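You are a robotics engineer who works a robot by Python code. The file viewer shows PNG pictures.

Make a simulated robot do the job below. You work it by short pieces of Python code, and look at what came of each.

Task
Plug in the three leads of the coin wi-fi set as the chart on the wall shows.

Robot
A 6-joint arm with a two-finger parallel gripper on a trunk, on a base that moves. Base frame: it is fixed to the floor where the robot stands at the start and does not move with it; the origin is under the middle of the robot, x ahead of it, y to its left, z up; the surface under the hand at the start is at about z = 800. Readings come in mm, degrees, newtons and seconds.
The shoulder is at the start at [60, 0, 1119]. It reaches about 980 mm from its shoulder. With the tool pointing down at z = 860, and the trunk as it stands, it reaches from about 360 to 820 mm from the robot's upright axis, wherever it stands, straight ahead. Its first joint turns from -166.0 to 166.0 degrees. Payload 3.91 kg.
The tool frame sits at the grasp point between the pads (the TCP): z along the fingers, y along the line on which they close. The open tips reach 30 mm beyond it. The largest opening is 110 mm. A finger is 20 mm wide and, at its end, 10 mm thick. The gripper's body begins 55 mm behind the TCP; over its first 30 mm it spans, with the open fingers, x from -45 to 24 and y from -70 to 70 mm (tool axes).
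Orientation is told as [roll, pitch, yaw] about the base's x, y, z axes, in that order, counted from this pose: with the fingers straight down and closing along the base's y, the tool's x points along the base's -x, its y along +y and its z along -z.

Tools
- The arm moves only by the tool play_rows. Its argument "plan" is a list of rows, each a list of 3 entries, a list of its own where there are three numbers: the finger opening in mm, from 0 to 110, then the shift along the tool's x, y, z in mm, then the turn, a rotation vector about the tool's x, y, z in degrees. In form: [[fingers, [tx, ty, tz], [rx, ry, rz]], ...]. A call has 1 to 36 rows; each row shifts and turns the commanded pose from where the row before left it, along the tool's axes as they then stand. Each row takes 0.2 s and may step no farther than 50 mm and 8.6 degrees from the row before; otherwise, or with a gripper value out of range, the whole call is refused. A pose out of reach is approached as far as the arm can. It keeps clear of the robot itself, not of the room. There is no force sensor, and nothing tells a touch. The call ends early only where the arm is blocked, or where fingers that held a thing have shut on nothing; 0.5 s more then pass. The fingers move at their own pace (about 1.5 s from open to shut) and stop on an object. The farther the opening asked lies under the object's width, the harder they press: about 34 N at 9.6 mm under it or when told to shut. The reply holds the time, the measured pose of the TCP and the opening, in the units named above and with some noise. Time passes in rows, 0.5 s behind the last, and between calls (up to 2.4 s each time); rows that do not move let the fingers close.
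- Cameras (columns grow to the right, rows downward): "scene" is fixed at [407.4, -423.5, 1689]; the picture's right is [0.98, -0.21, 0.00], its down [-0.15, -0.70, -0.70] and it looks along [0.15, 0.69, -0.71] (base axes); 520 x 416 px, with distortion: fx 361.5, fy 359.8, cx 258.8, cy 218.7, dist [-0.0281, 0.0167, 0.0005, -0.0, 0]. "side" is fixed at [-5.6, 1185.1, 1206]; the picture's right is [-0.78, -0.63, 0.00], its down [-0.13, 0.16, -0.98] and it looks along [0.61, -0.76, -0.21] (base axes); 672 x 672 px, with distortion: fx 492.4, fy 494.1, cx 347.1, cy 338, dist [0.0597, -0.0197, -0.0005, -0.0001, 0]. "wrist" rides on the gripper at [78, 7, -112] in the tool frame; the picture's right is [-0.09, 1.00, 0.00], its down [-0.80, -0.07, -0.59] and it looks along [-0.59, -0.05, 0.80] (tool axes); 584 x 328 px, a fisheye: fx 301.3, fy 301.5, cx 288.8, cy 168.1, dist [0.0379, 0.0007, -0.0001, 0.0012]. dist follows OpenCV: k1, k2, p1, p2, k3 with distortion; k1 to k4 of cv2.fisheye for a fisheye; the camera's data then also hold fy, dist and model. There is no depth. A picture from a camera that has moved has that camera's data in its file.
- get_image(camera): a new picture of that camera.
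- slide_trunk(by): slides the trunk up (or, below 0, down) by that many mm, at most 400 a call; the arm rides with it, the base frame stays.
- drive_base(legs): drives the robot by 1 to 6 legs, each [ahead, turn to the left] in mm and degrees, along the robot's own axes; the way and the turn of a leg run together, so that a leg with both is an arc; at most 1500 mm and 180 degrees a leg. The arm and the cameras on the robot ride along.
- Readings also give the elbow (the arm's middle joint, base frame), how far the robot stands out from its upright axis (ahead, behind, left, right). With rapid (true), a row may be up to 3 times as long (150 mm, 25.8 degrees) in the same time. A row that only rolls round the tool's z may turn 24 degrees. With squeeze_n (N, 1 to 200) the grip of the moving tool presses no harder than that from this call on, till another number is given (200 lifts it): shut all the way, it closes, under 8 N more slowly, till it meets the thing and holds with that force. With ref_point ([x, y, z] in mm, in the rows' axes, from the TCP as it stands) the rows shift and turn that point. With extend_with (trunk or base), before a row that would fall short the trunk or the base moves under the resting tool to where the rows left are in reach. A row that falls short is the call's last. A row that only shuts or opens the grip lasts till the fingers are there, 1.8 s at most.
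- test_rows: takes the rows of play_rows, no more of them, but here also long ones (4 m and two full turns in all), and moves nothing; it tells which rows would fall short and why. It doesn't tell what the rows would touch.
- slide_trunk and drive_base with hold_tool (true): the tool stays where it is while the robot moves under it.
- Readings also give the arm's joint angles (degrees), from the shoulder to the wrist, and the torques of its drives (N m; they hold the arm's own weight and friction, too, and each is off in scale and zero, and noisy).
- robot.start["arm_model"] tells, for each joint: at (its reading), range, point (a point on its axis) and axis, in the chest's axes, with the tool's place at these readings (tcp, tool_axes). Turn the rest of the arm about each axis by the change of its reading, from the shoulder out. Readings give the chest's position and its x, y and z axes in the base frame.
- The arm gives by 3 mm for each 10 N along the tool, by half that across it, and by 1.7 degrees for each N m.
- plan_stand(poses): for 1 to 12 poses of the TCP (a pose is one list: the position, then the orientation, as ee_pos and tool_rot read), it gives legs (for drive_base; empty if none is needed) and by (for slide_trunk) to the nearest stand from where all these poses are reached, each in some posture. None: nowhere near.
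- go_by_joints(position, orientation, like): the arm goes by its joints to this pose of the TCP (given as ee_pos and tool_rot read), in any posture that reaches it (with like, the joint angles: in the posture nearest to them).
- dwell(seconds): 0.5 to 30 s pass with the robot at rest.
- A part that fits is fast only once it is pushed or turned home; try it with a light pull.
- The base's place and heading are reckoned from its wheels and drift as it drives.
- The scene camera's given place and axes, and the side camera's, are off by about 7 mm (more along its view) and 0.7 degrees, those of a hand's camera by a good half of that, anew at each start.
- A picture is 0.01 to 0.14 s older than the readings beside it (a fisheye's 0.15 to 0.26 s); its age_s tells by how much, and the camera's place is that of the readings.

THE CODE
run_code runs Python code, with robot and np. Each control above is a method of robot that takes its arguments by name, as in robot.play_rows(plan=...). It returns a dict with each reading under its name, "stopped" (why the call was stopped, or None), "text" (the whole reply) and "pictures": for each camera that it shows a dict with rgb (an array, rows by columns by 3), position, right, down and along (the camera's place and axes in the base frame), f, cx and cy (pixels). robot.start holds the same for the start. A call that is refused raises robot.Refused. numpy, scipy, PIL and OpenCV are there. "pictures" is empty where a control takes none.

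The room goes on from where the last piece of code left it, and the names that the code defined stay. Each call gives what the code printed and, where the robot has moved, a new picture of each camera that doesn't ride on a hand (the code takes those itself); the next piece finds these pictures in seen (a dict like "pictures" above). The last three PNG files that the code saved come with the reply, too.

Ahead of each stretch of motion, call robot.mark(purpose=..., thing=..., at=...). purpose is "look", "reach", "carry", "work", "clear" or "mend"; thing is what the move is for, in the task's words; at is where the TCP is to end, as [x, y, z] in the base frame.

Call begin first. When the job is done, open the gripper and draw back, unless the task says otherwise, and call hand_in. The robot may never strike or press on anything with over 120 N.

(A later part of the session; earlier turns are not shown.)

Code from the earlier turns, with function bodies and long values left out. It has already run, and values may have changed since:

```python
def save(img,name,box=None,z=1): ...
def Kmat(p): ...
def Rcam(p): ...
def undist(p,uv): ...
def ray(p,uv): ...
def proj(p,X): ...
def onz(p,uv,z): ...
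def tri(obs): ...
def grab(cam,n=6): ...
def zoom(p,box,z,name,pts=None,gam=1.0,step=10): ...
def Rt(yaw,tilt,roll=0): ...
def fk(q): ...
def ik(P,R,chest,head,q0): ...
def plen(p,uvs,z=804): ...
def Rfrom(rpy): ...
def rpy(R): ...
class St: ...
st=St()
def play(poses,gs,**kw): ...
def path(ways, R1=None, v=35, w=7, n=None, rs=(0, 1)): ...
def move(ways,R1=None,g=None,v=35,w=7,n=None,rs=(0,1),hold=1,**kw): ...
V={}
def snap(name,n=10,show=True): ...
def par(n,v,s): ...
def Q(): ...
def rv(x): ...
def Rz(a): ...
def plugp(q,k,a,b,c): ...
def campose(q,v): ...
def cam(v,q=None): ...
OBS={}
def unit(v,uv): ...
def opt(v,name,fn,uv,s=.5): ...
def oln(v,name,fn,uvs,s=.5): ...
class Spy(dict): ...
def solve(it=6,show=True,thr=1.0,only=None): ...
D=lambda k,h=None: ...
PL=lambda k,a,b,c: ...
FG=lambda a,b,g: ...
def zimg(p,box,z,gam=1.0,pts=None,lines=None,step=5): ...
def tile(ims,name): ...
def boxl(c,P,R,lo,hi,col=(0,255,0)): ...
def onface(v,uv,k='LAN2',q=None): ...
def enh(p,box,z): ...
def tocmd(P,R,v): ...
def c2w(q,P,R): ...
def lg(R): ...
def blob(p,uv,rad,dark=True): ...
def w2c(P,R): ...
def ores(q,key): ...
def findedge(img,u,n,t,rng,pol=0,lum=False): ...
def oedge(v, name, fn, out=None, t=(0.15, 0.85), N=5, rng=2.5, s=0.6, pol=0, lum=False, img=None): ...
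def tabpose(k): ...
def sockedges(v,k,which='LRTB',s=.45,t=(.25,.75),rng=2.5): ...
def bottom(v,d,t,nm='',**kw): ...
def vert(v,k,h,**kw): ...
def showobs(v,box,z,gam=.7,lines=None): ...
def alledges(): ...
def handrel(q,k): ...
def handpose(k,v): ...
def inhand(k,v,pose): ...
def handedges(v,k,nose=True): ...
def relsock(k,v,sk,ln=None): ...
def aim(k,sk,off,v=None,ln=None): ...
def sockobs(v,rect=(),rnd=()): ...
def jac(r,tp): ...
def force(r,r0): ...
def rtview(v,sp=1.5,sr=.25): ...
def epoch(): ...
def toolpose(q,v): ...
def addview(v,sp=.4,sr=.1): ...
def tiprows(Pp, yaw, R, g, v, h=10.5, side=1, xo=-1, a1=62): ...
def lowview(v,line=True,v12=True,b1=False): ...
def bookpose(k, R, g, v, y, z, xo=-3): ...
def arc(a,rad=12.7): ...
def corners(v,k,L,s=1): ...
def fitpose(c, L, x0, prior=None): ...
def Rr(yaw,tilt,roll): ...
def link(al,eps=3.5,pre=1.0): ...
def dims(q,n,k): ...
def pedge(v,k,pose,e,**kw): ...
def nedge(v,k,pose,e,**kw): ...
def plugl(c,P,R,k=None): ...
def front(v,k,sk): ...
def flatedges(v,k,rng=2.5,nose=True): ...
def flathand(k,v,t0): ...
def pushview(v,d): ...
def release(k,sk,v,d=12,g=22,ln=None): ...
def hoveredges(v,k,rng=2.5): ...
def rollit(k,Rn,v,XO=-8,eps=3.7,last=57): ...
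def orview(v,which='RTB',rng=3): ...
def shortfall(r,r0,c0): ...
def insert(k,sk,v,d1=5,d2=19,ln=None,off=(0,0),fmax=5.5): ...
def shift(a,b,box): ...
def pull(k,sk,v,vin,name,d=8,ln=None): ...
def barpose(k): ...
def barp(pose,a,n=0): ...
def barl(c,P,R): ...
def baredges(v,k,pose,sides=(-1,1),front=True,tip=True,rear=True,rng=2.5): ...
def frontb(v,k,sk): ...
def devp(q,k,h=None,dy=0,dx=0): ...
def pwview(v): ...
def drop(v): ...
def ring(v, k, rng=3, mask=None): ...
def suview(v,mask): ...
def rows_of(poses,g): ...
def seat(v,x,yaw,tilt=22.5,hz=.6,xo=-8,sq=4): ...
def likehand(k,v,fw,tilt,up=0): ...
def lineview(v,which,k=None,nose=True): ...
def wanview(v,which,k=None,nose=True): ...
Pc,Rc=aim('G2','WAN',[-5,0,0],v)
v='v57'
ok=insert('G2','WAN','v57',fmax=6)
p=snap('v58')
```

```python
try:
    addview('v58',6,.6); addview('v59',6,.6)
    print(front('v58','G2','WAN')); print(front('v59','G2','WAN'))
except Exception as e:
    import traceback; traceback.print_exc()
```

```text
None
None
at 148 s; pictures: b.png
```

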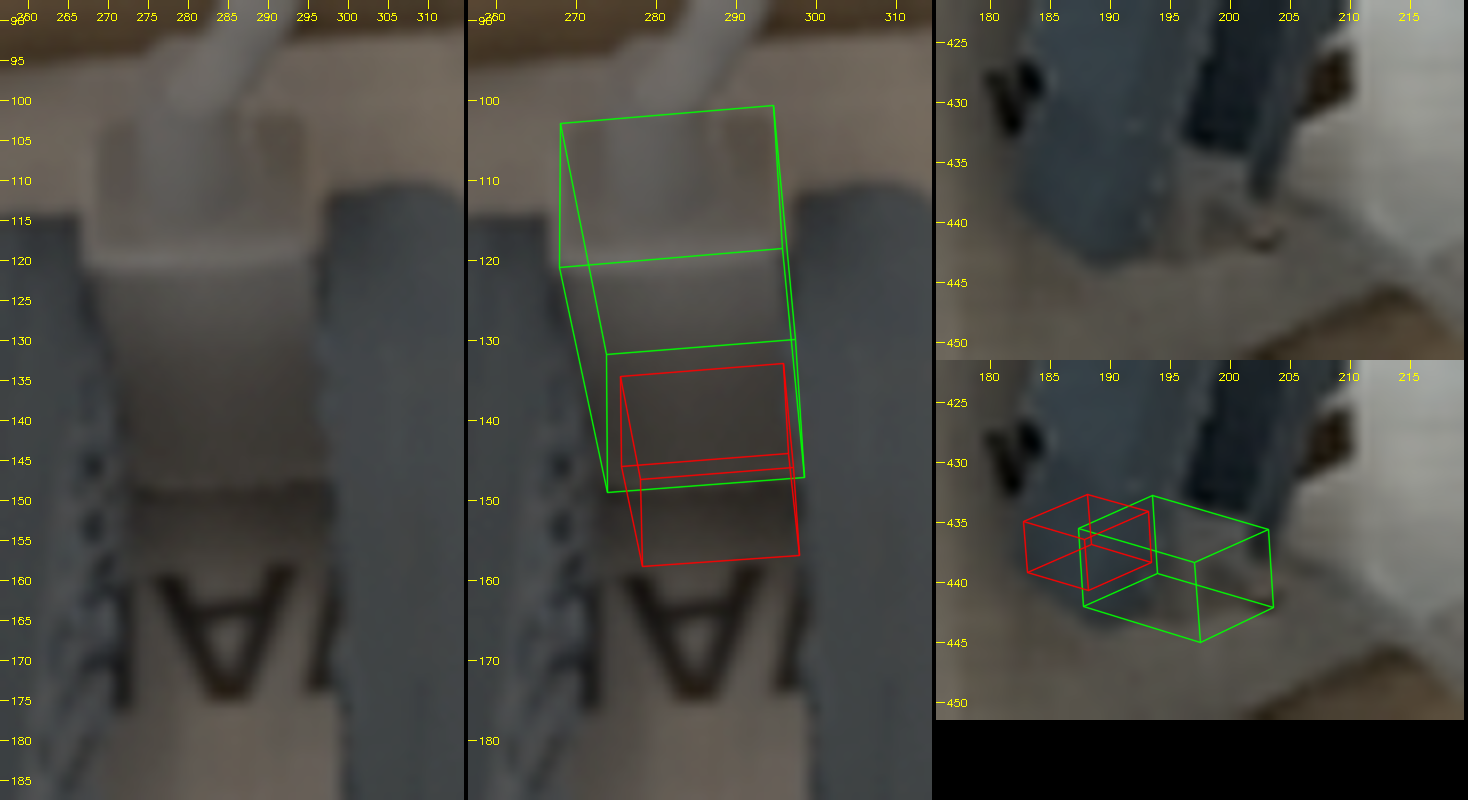

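```python
for v in ('v58','v59'):
    try:
        wanview(v,'',None)
    except Exception as e:
        import traceback; traceback.print_exc()
for v in ('v57','v58','v59'):
    try: print(v, relsock('G2','WAN',v))
    except Exception as e: print(e)
```

```text
[  3.13 163.83] 6.3
[  3.05 163.83] 6.3
[ 10.46 168.37] 4.1
[ 10.03 169.8 ] 1.7
  res ('v59', ('LAN1', 'R')) [-0.53 -0.86  3.89]
'WAN'
'WAN'
'WAN'
at 148 s; pictures: none, as the robot has not moved
```

```python
for v in ('v57','v58','v59'):
    print(v, relsock('G2',v,'WAN'))
```

```text
v57 (array([-5.74,  0.12,  0.12]), array([-0.12, -0.02,  0.02]))
v58 (array([17.48,  3.2 ,  0.32]), array([-0.18, -0.13,  0.35]))
v59 (array([ 8.45,  1.7 , -1.48]), array([ 0.24,  0.03, -0.19]))
at 148 s; pictures: none, as the robot has not moved
```

```python
q=Q();c=cam('v57');Rd=Rz(q['dev'][2]);S=devp(q,'WAN')
from scipy.optimize import least_squares
def onface(u):
    f=lambda x: proj(c,S+Rd@[0,x[0],x[1]])[0]-u
    x=least_squares(f,[0,10]).x;return S+Rd@[0,x[0],x[1]],x
tile([zimg(V['v57'],(268,150,305,195),16,.7),zimg(V['v58'],(268,140,305,185),16,.7)],'b.png')
for u in ([288.3,191.],[281,175.8],[294.5,174.6]):
    X,x=onface(np.array(u));print(x)
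    for d in (16,17,18,18.5,19,20): print('  ',d,proj(c,X-Rd@[d,0,0])[0])
```

```text
[-0.86 23.85]
   16 [285.86 177.76]
   17 [285.7  176.86]
   18 [285.53 175.95]
   18.5 [285.45 175.49]
   19 [285.36 175.02]
   20 [285.19 174.09]
[-4.96 13.19]
   16 [278.06 161.75]
   17 [277.86 160.8 ]
   18 [277.66 159.84]
   18.5 [277.56 159.35]
   19 [277.46 158.87]
   20 [277.25 157.88]
[ 3.27 13.01]
   16 [292.64 160.43]
   17 [292.52 159.46]
   18 [292.39 158.49]
   18.5 [292.33 158.  ]
   19 [292.26 157.51]
   20 [292.13 156.52]
at 148 s; pictures: b.png
```

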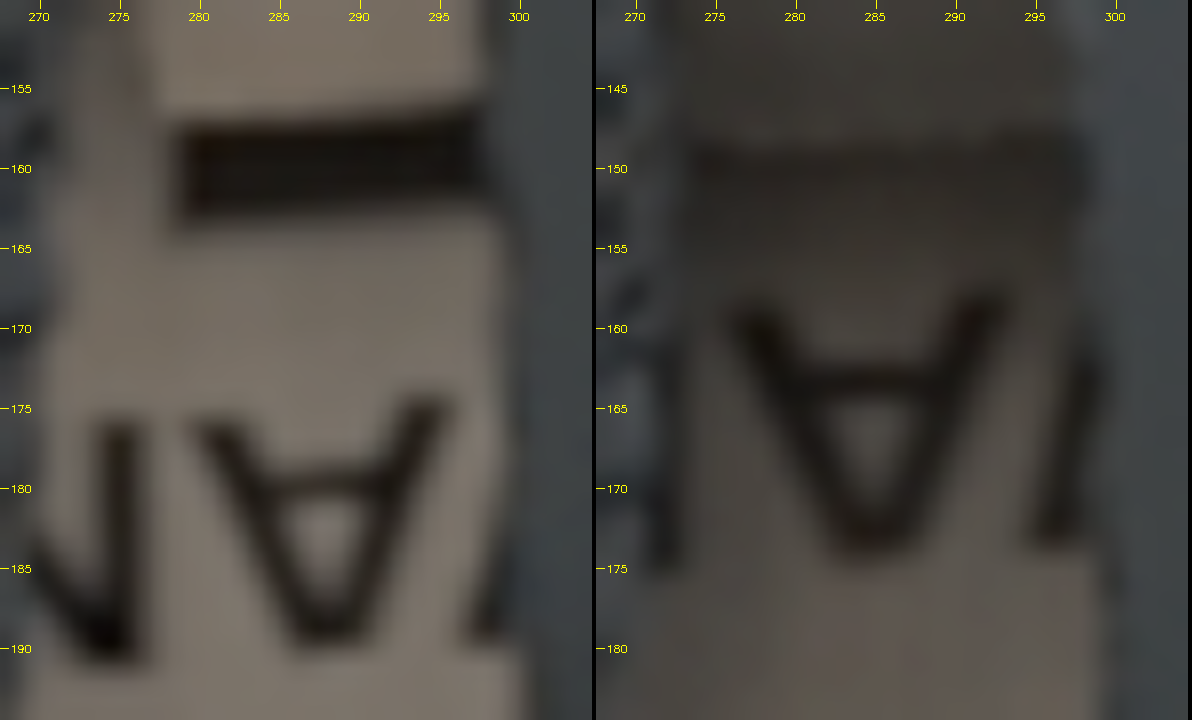

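```python
release('G2','WAN','v57')
P0=st.P.copy();Pe=P0+Rz(7)@[-150,-20,190]
robot.mark(purpose="clear",thing="draw back from the plugged-in leads",at=Pe.tolist())
ps=path([P0+Rz(7)@[-15,0,70],P0+Rz(7)@[-45,0,130],Pe],v=32)
gs=[22 if p[2]-P0[2]<55 else 70 for p,_ in ps]
print([(np.round(p-P0),g) for (p,_),g in zip(ps,gs)])
r=play(ps,gs)
p=snap('v60')
tile([zimg(grab('side'),(95,360,355,495),5,.8)],'c.png')
```

```text
t 148.8 stop None pos [736.1, 702.3, 866.7] rot [0.2, -22.5, 7.0] open 21.9 | err [-0.82 -0.36 -0.45] [0.28 0.08 0.12] 
  q [-12.8, 58.4, 0.0, 77.8, -12.2, 22.2, 22.8] tq [-0.73, -23.43, 0.62, -4.52, 0.03, -0.27, -0.02] chest [-9.0, 469.8, 1119.1]
[(array([-1., -0.,  6.]), 22), (array([-6., -1., 23.]), 22), (array([-14.,  -2.,  49.]), 22), (array([-27.,  -4.,  76.]), 70), (array([-43.,  -8., 101.]), 70), (array([-61., -13., 124.]), 70), (array([-82., -18., 144.]), 70), (array([-105.,  -25.,  163.]), 70), (array([-127.,  -32.,  178.]), 70), (array([-142.,  -37.,  187.]), 70), (array([-146.,  -38.,  190.]), 70)]
t 151.4 stop None pos [588.6, 662.5, 1056.3] rot [-0.2, -22.7, 7.2] open 70.2 | err [-1.87 -2.03 -0.85] [-0.06 -0.16  0.16] 
  q [-14.3, 23.7, 0.0, 109.2, -12.7, 25.5, 24.2] tq [-0.1, -14.95, 0.85, -4.9, 0.05, -0.34, -0.04] chest [-9.3, 469.7, 1119.1]
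at 151 s; pictures: scene, side, a.png, c.png
```

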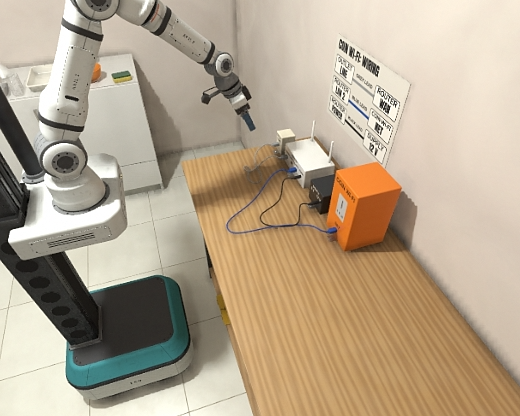

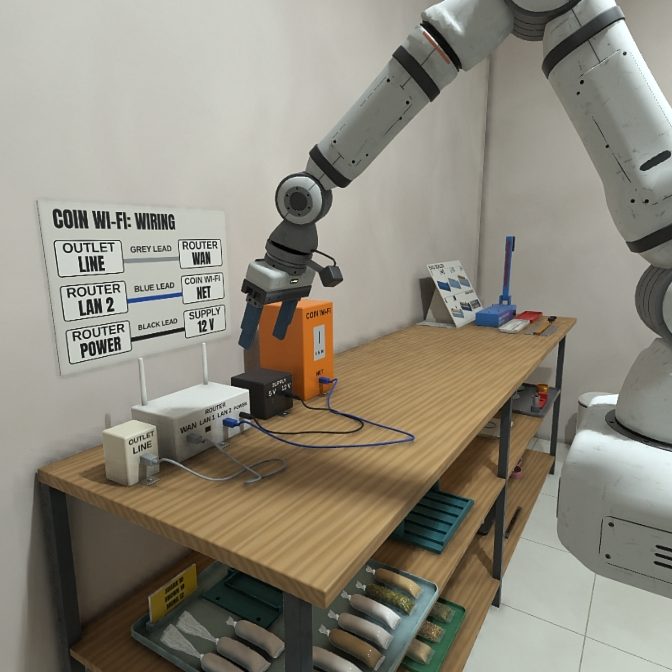

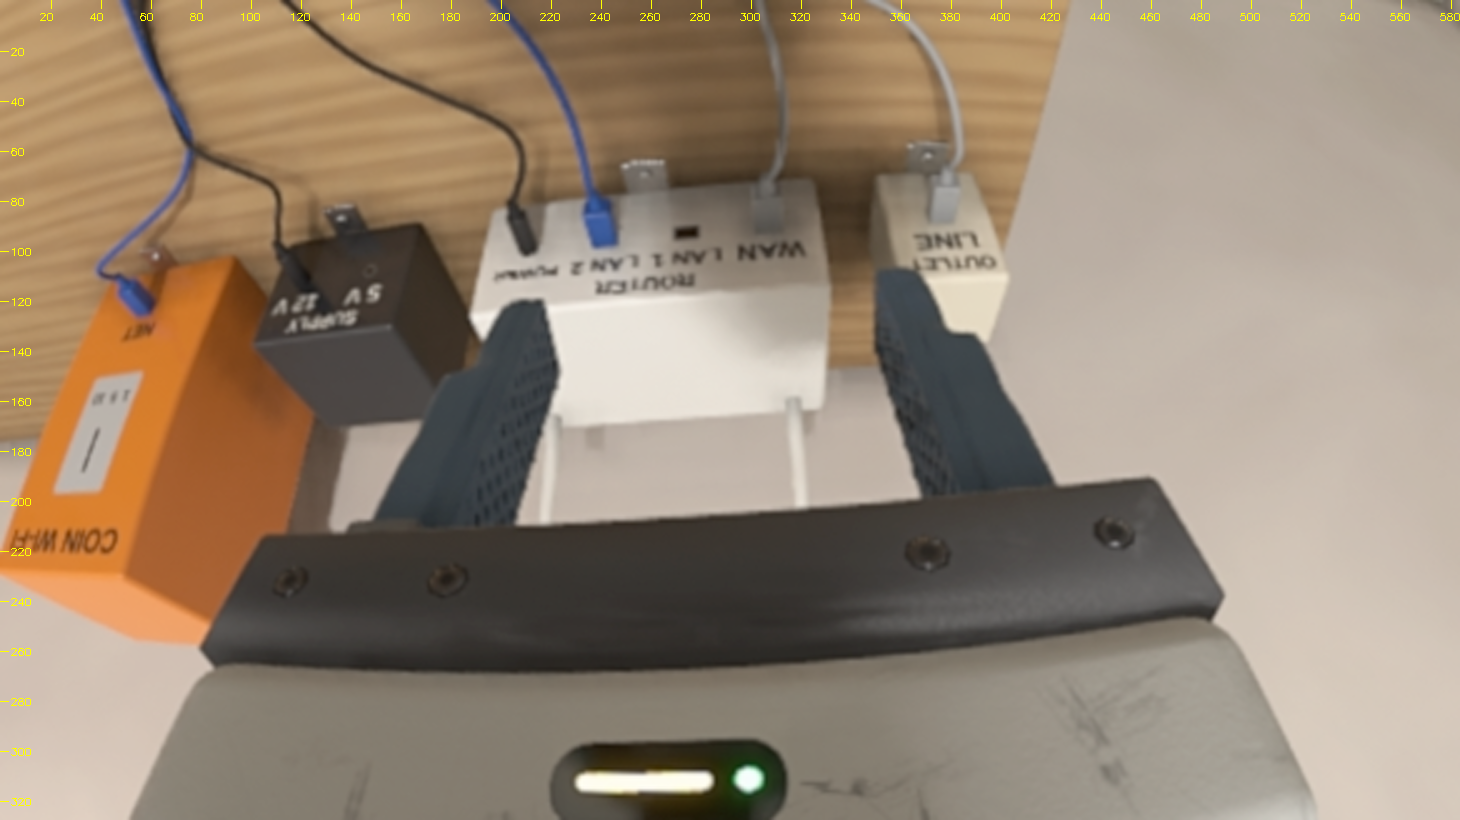

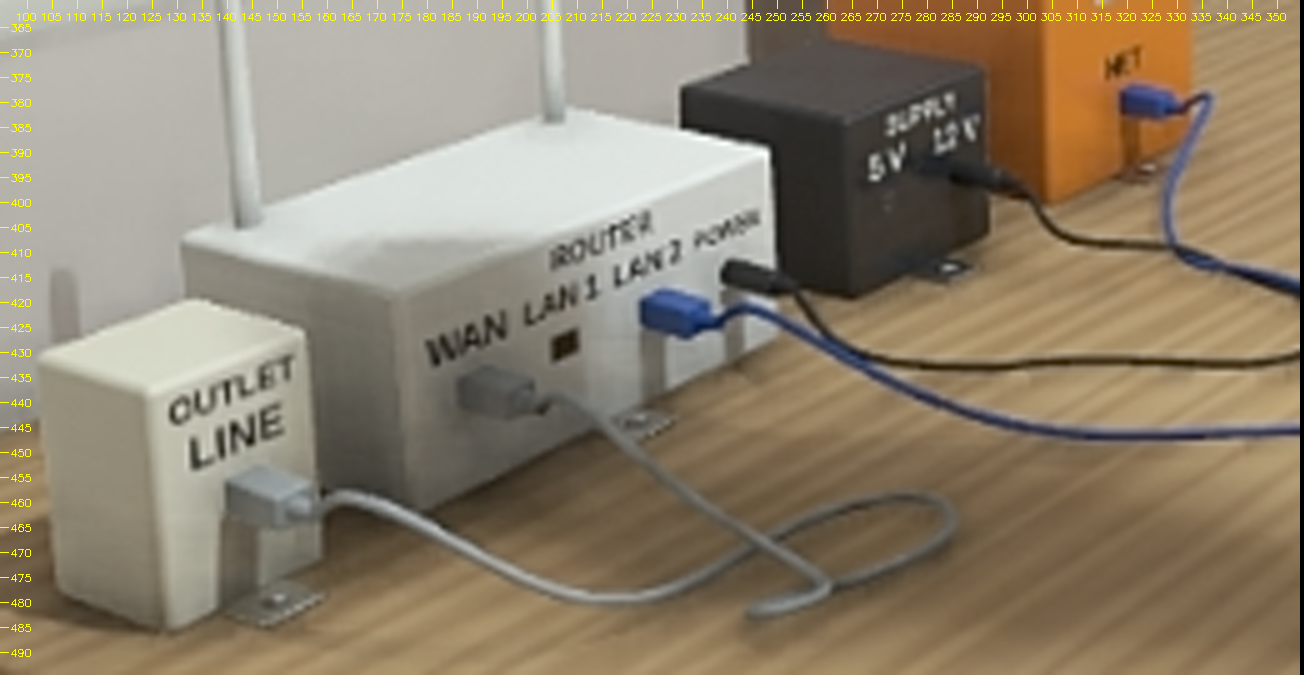

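Request:
hand_in()

```text
Handed in.
```

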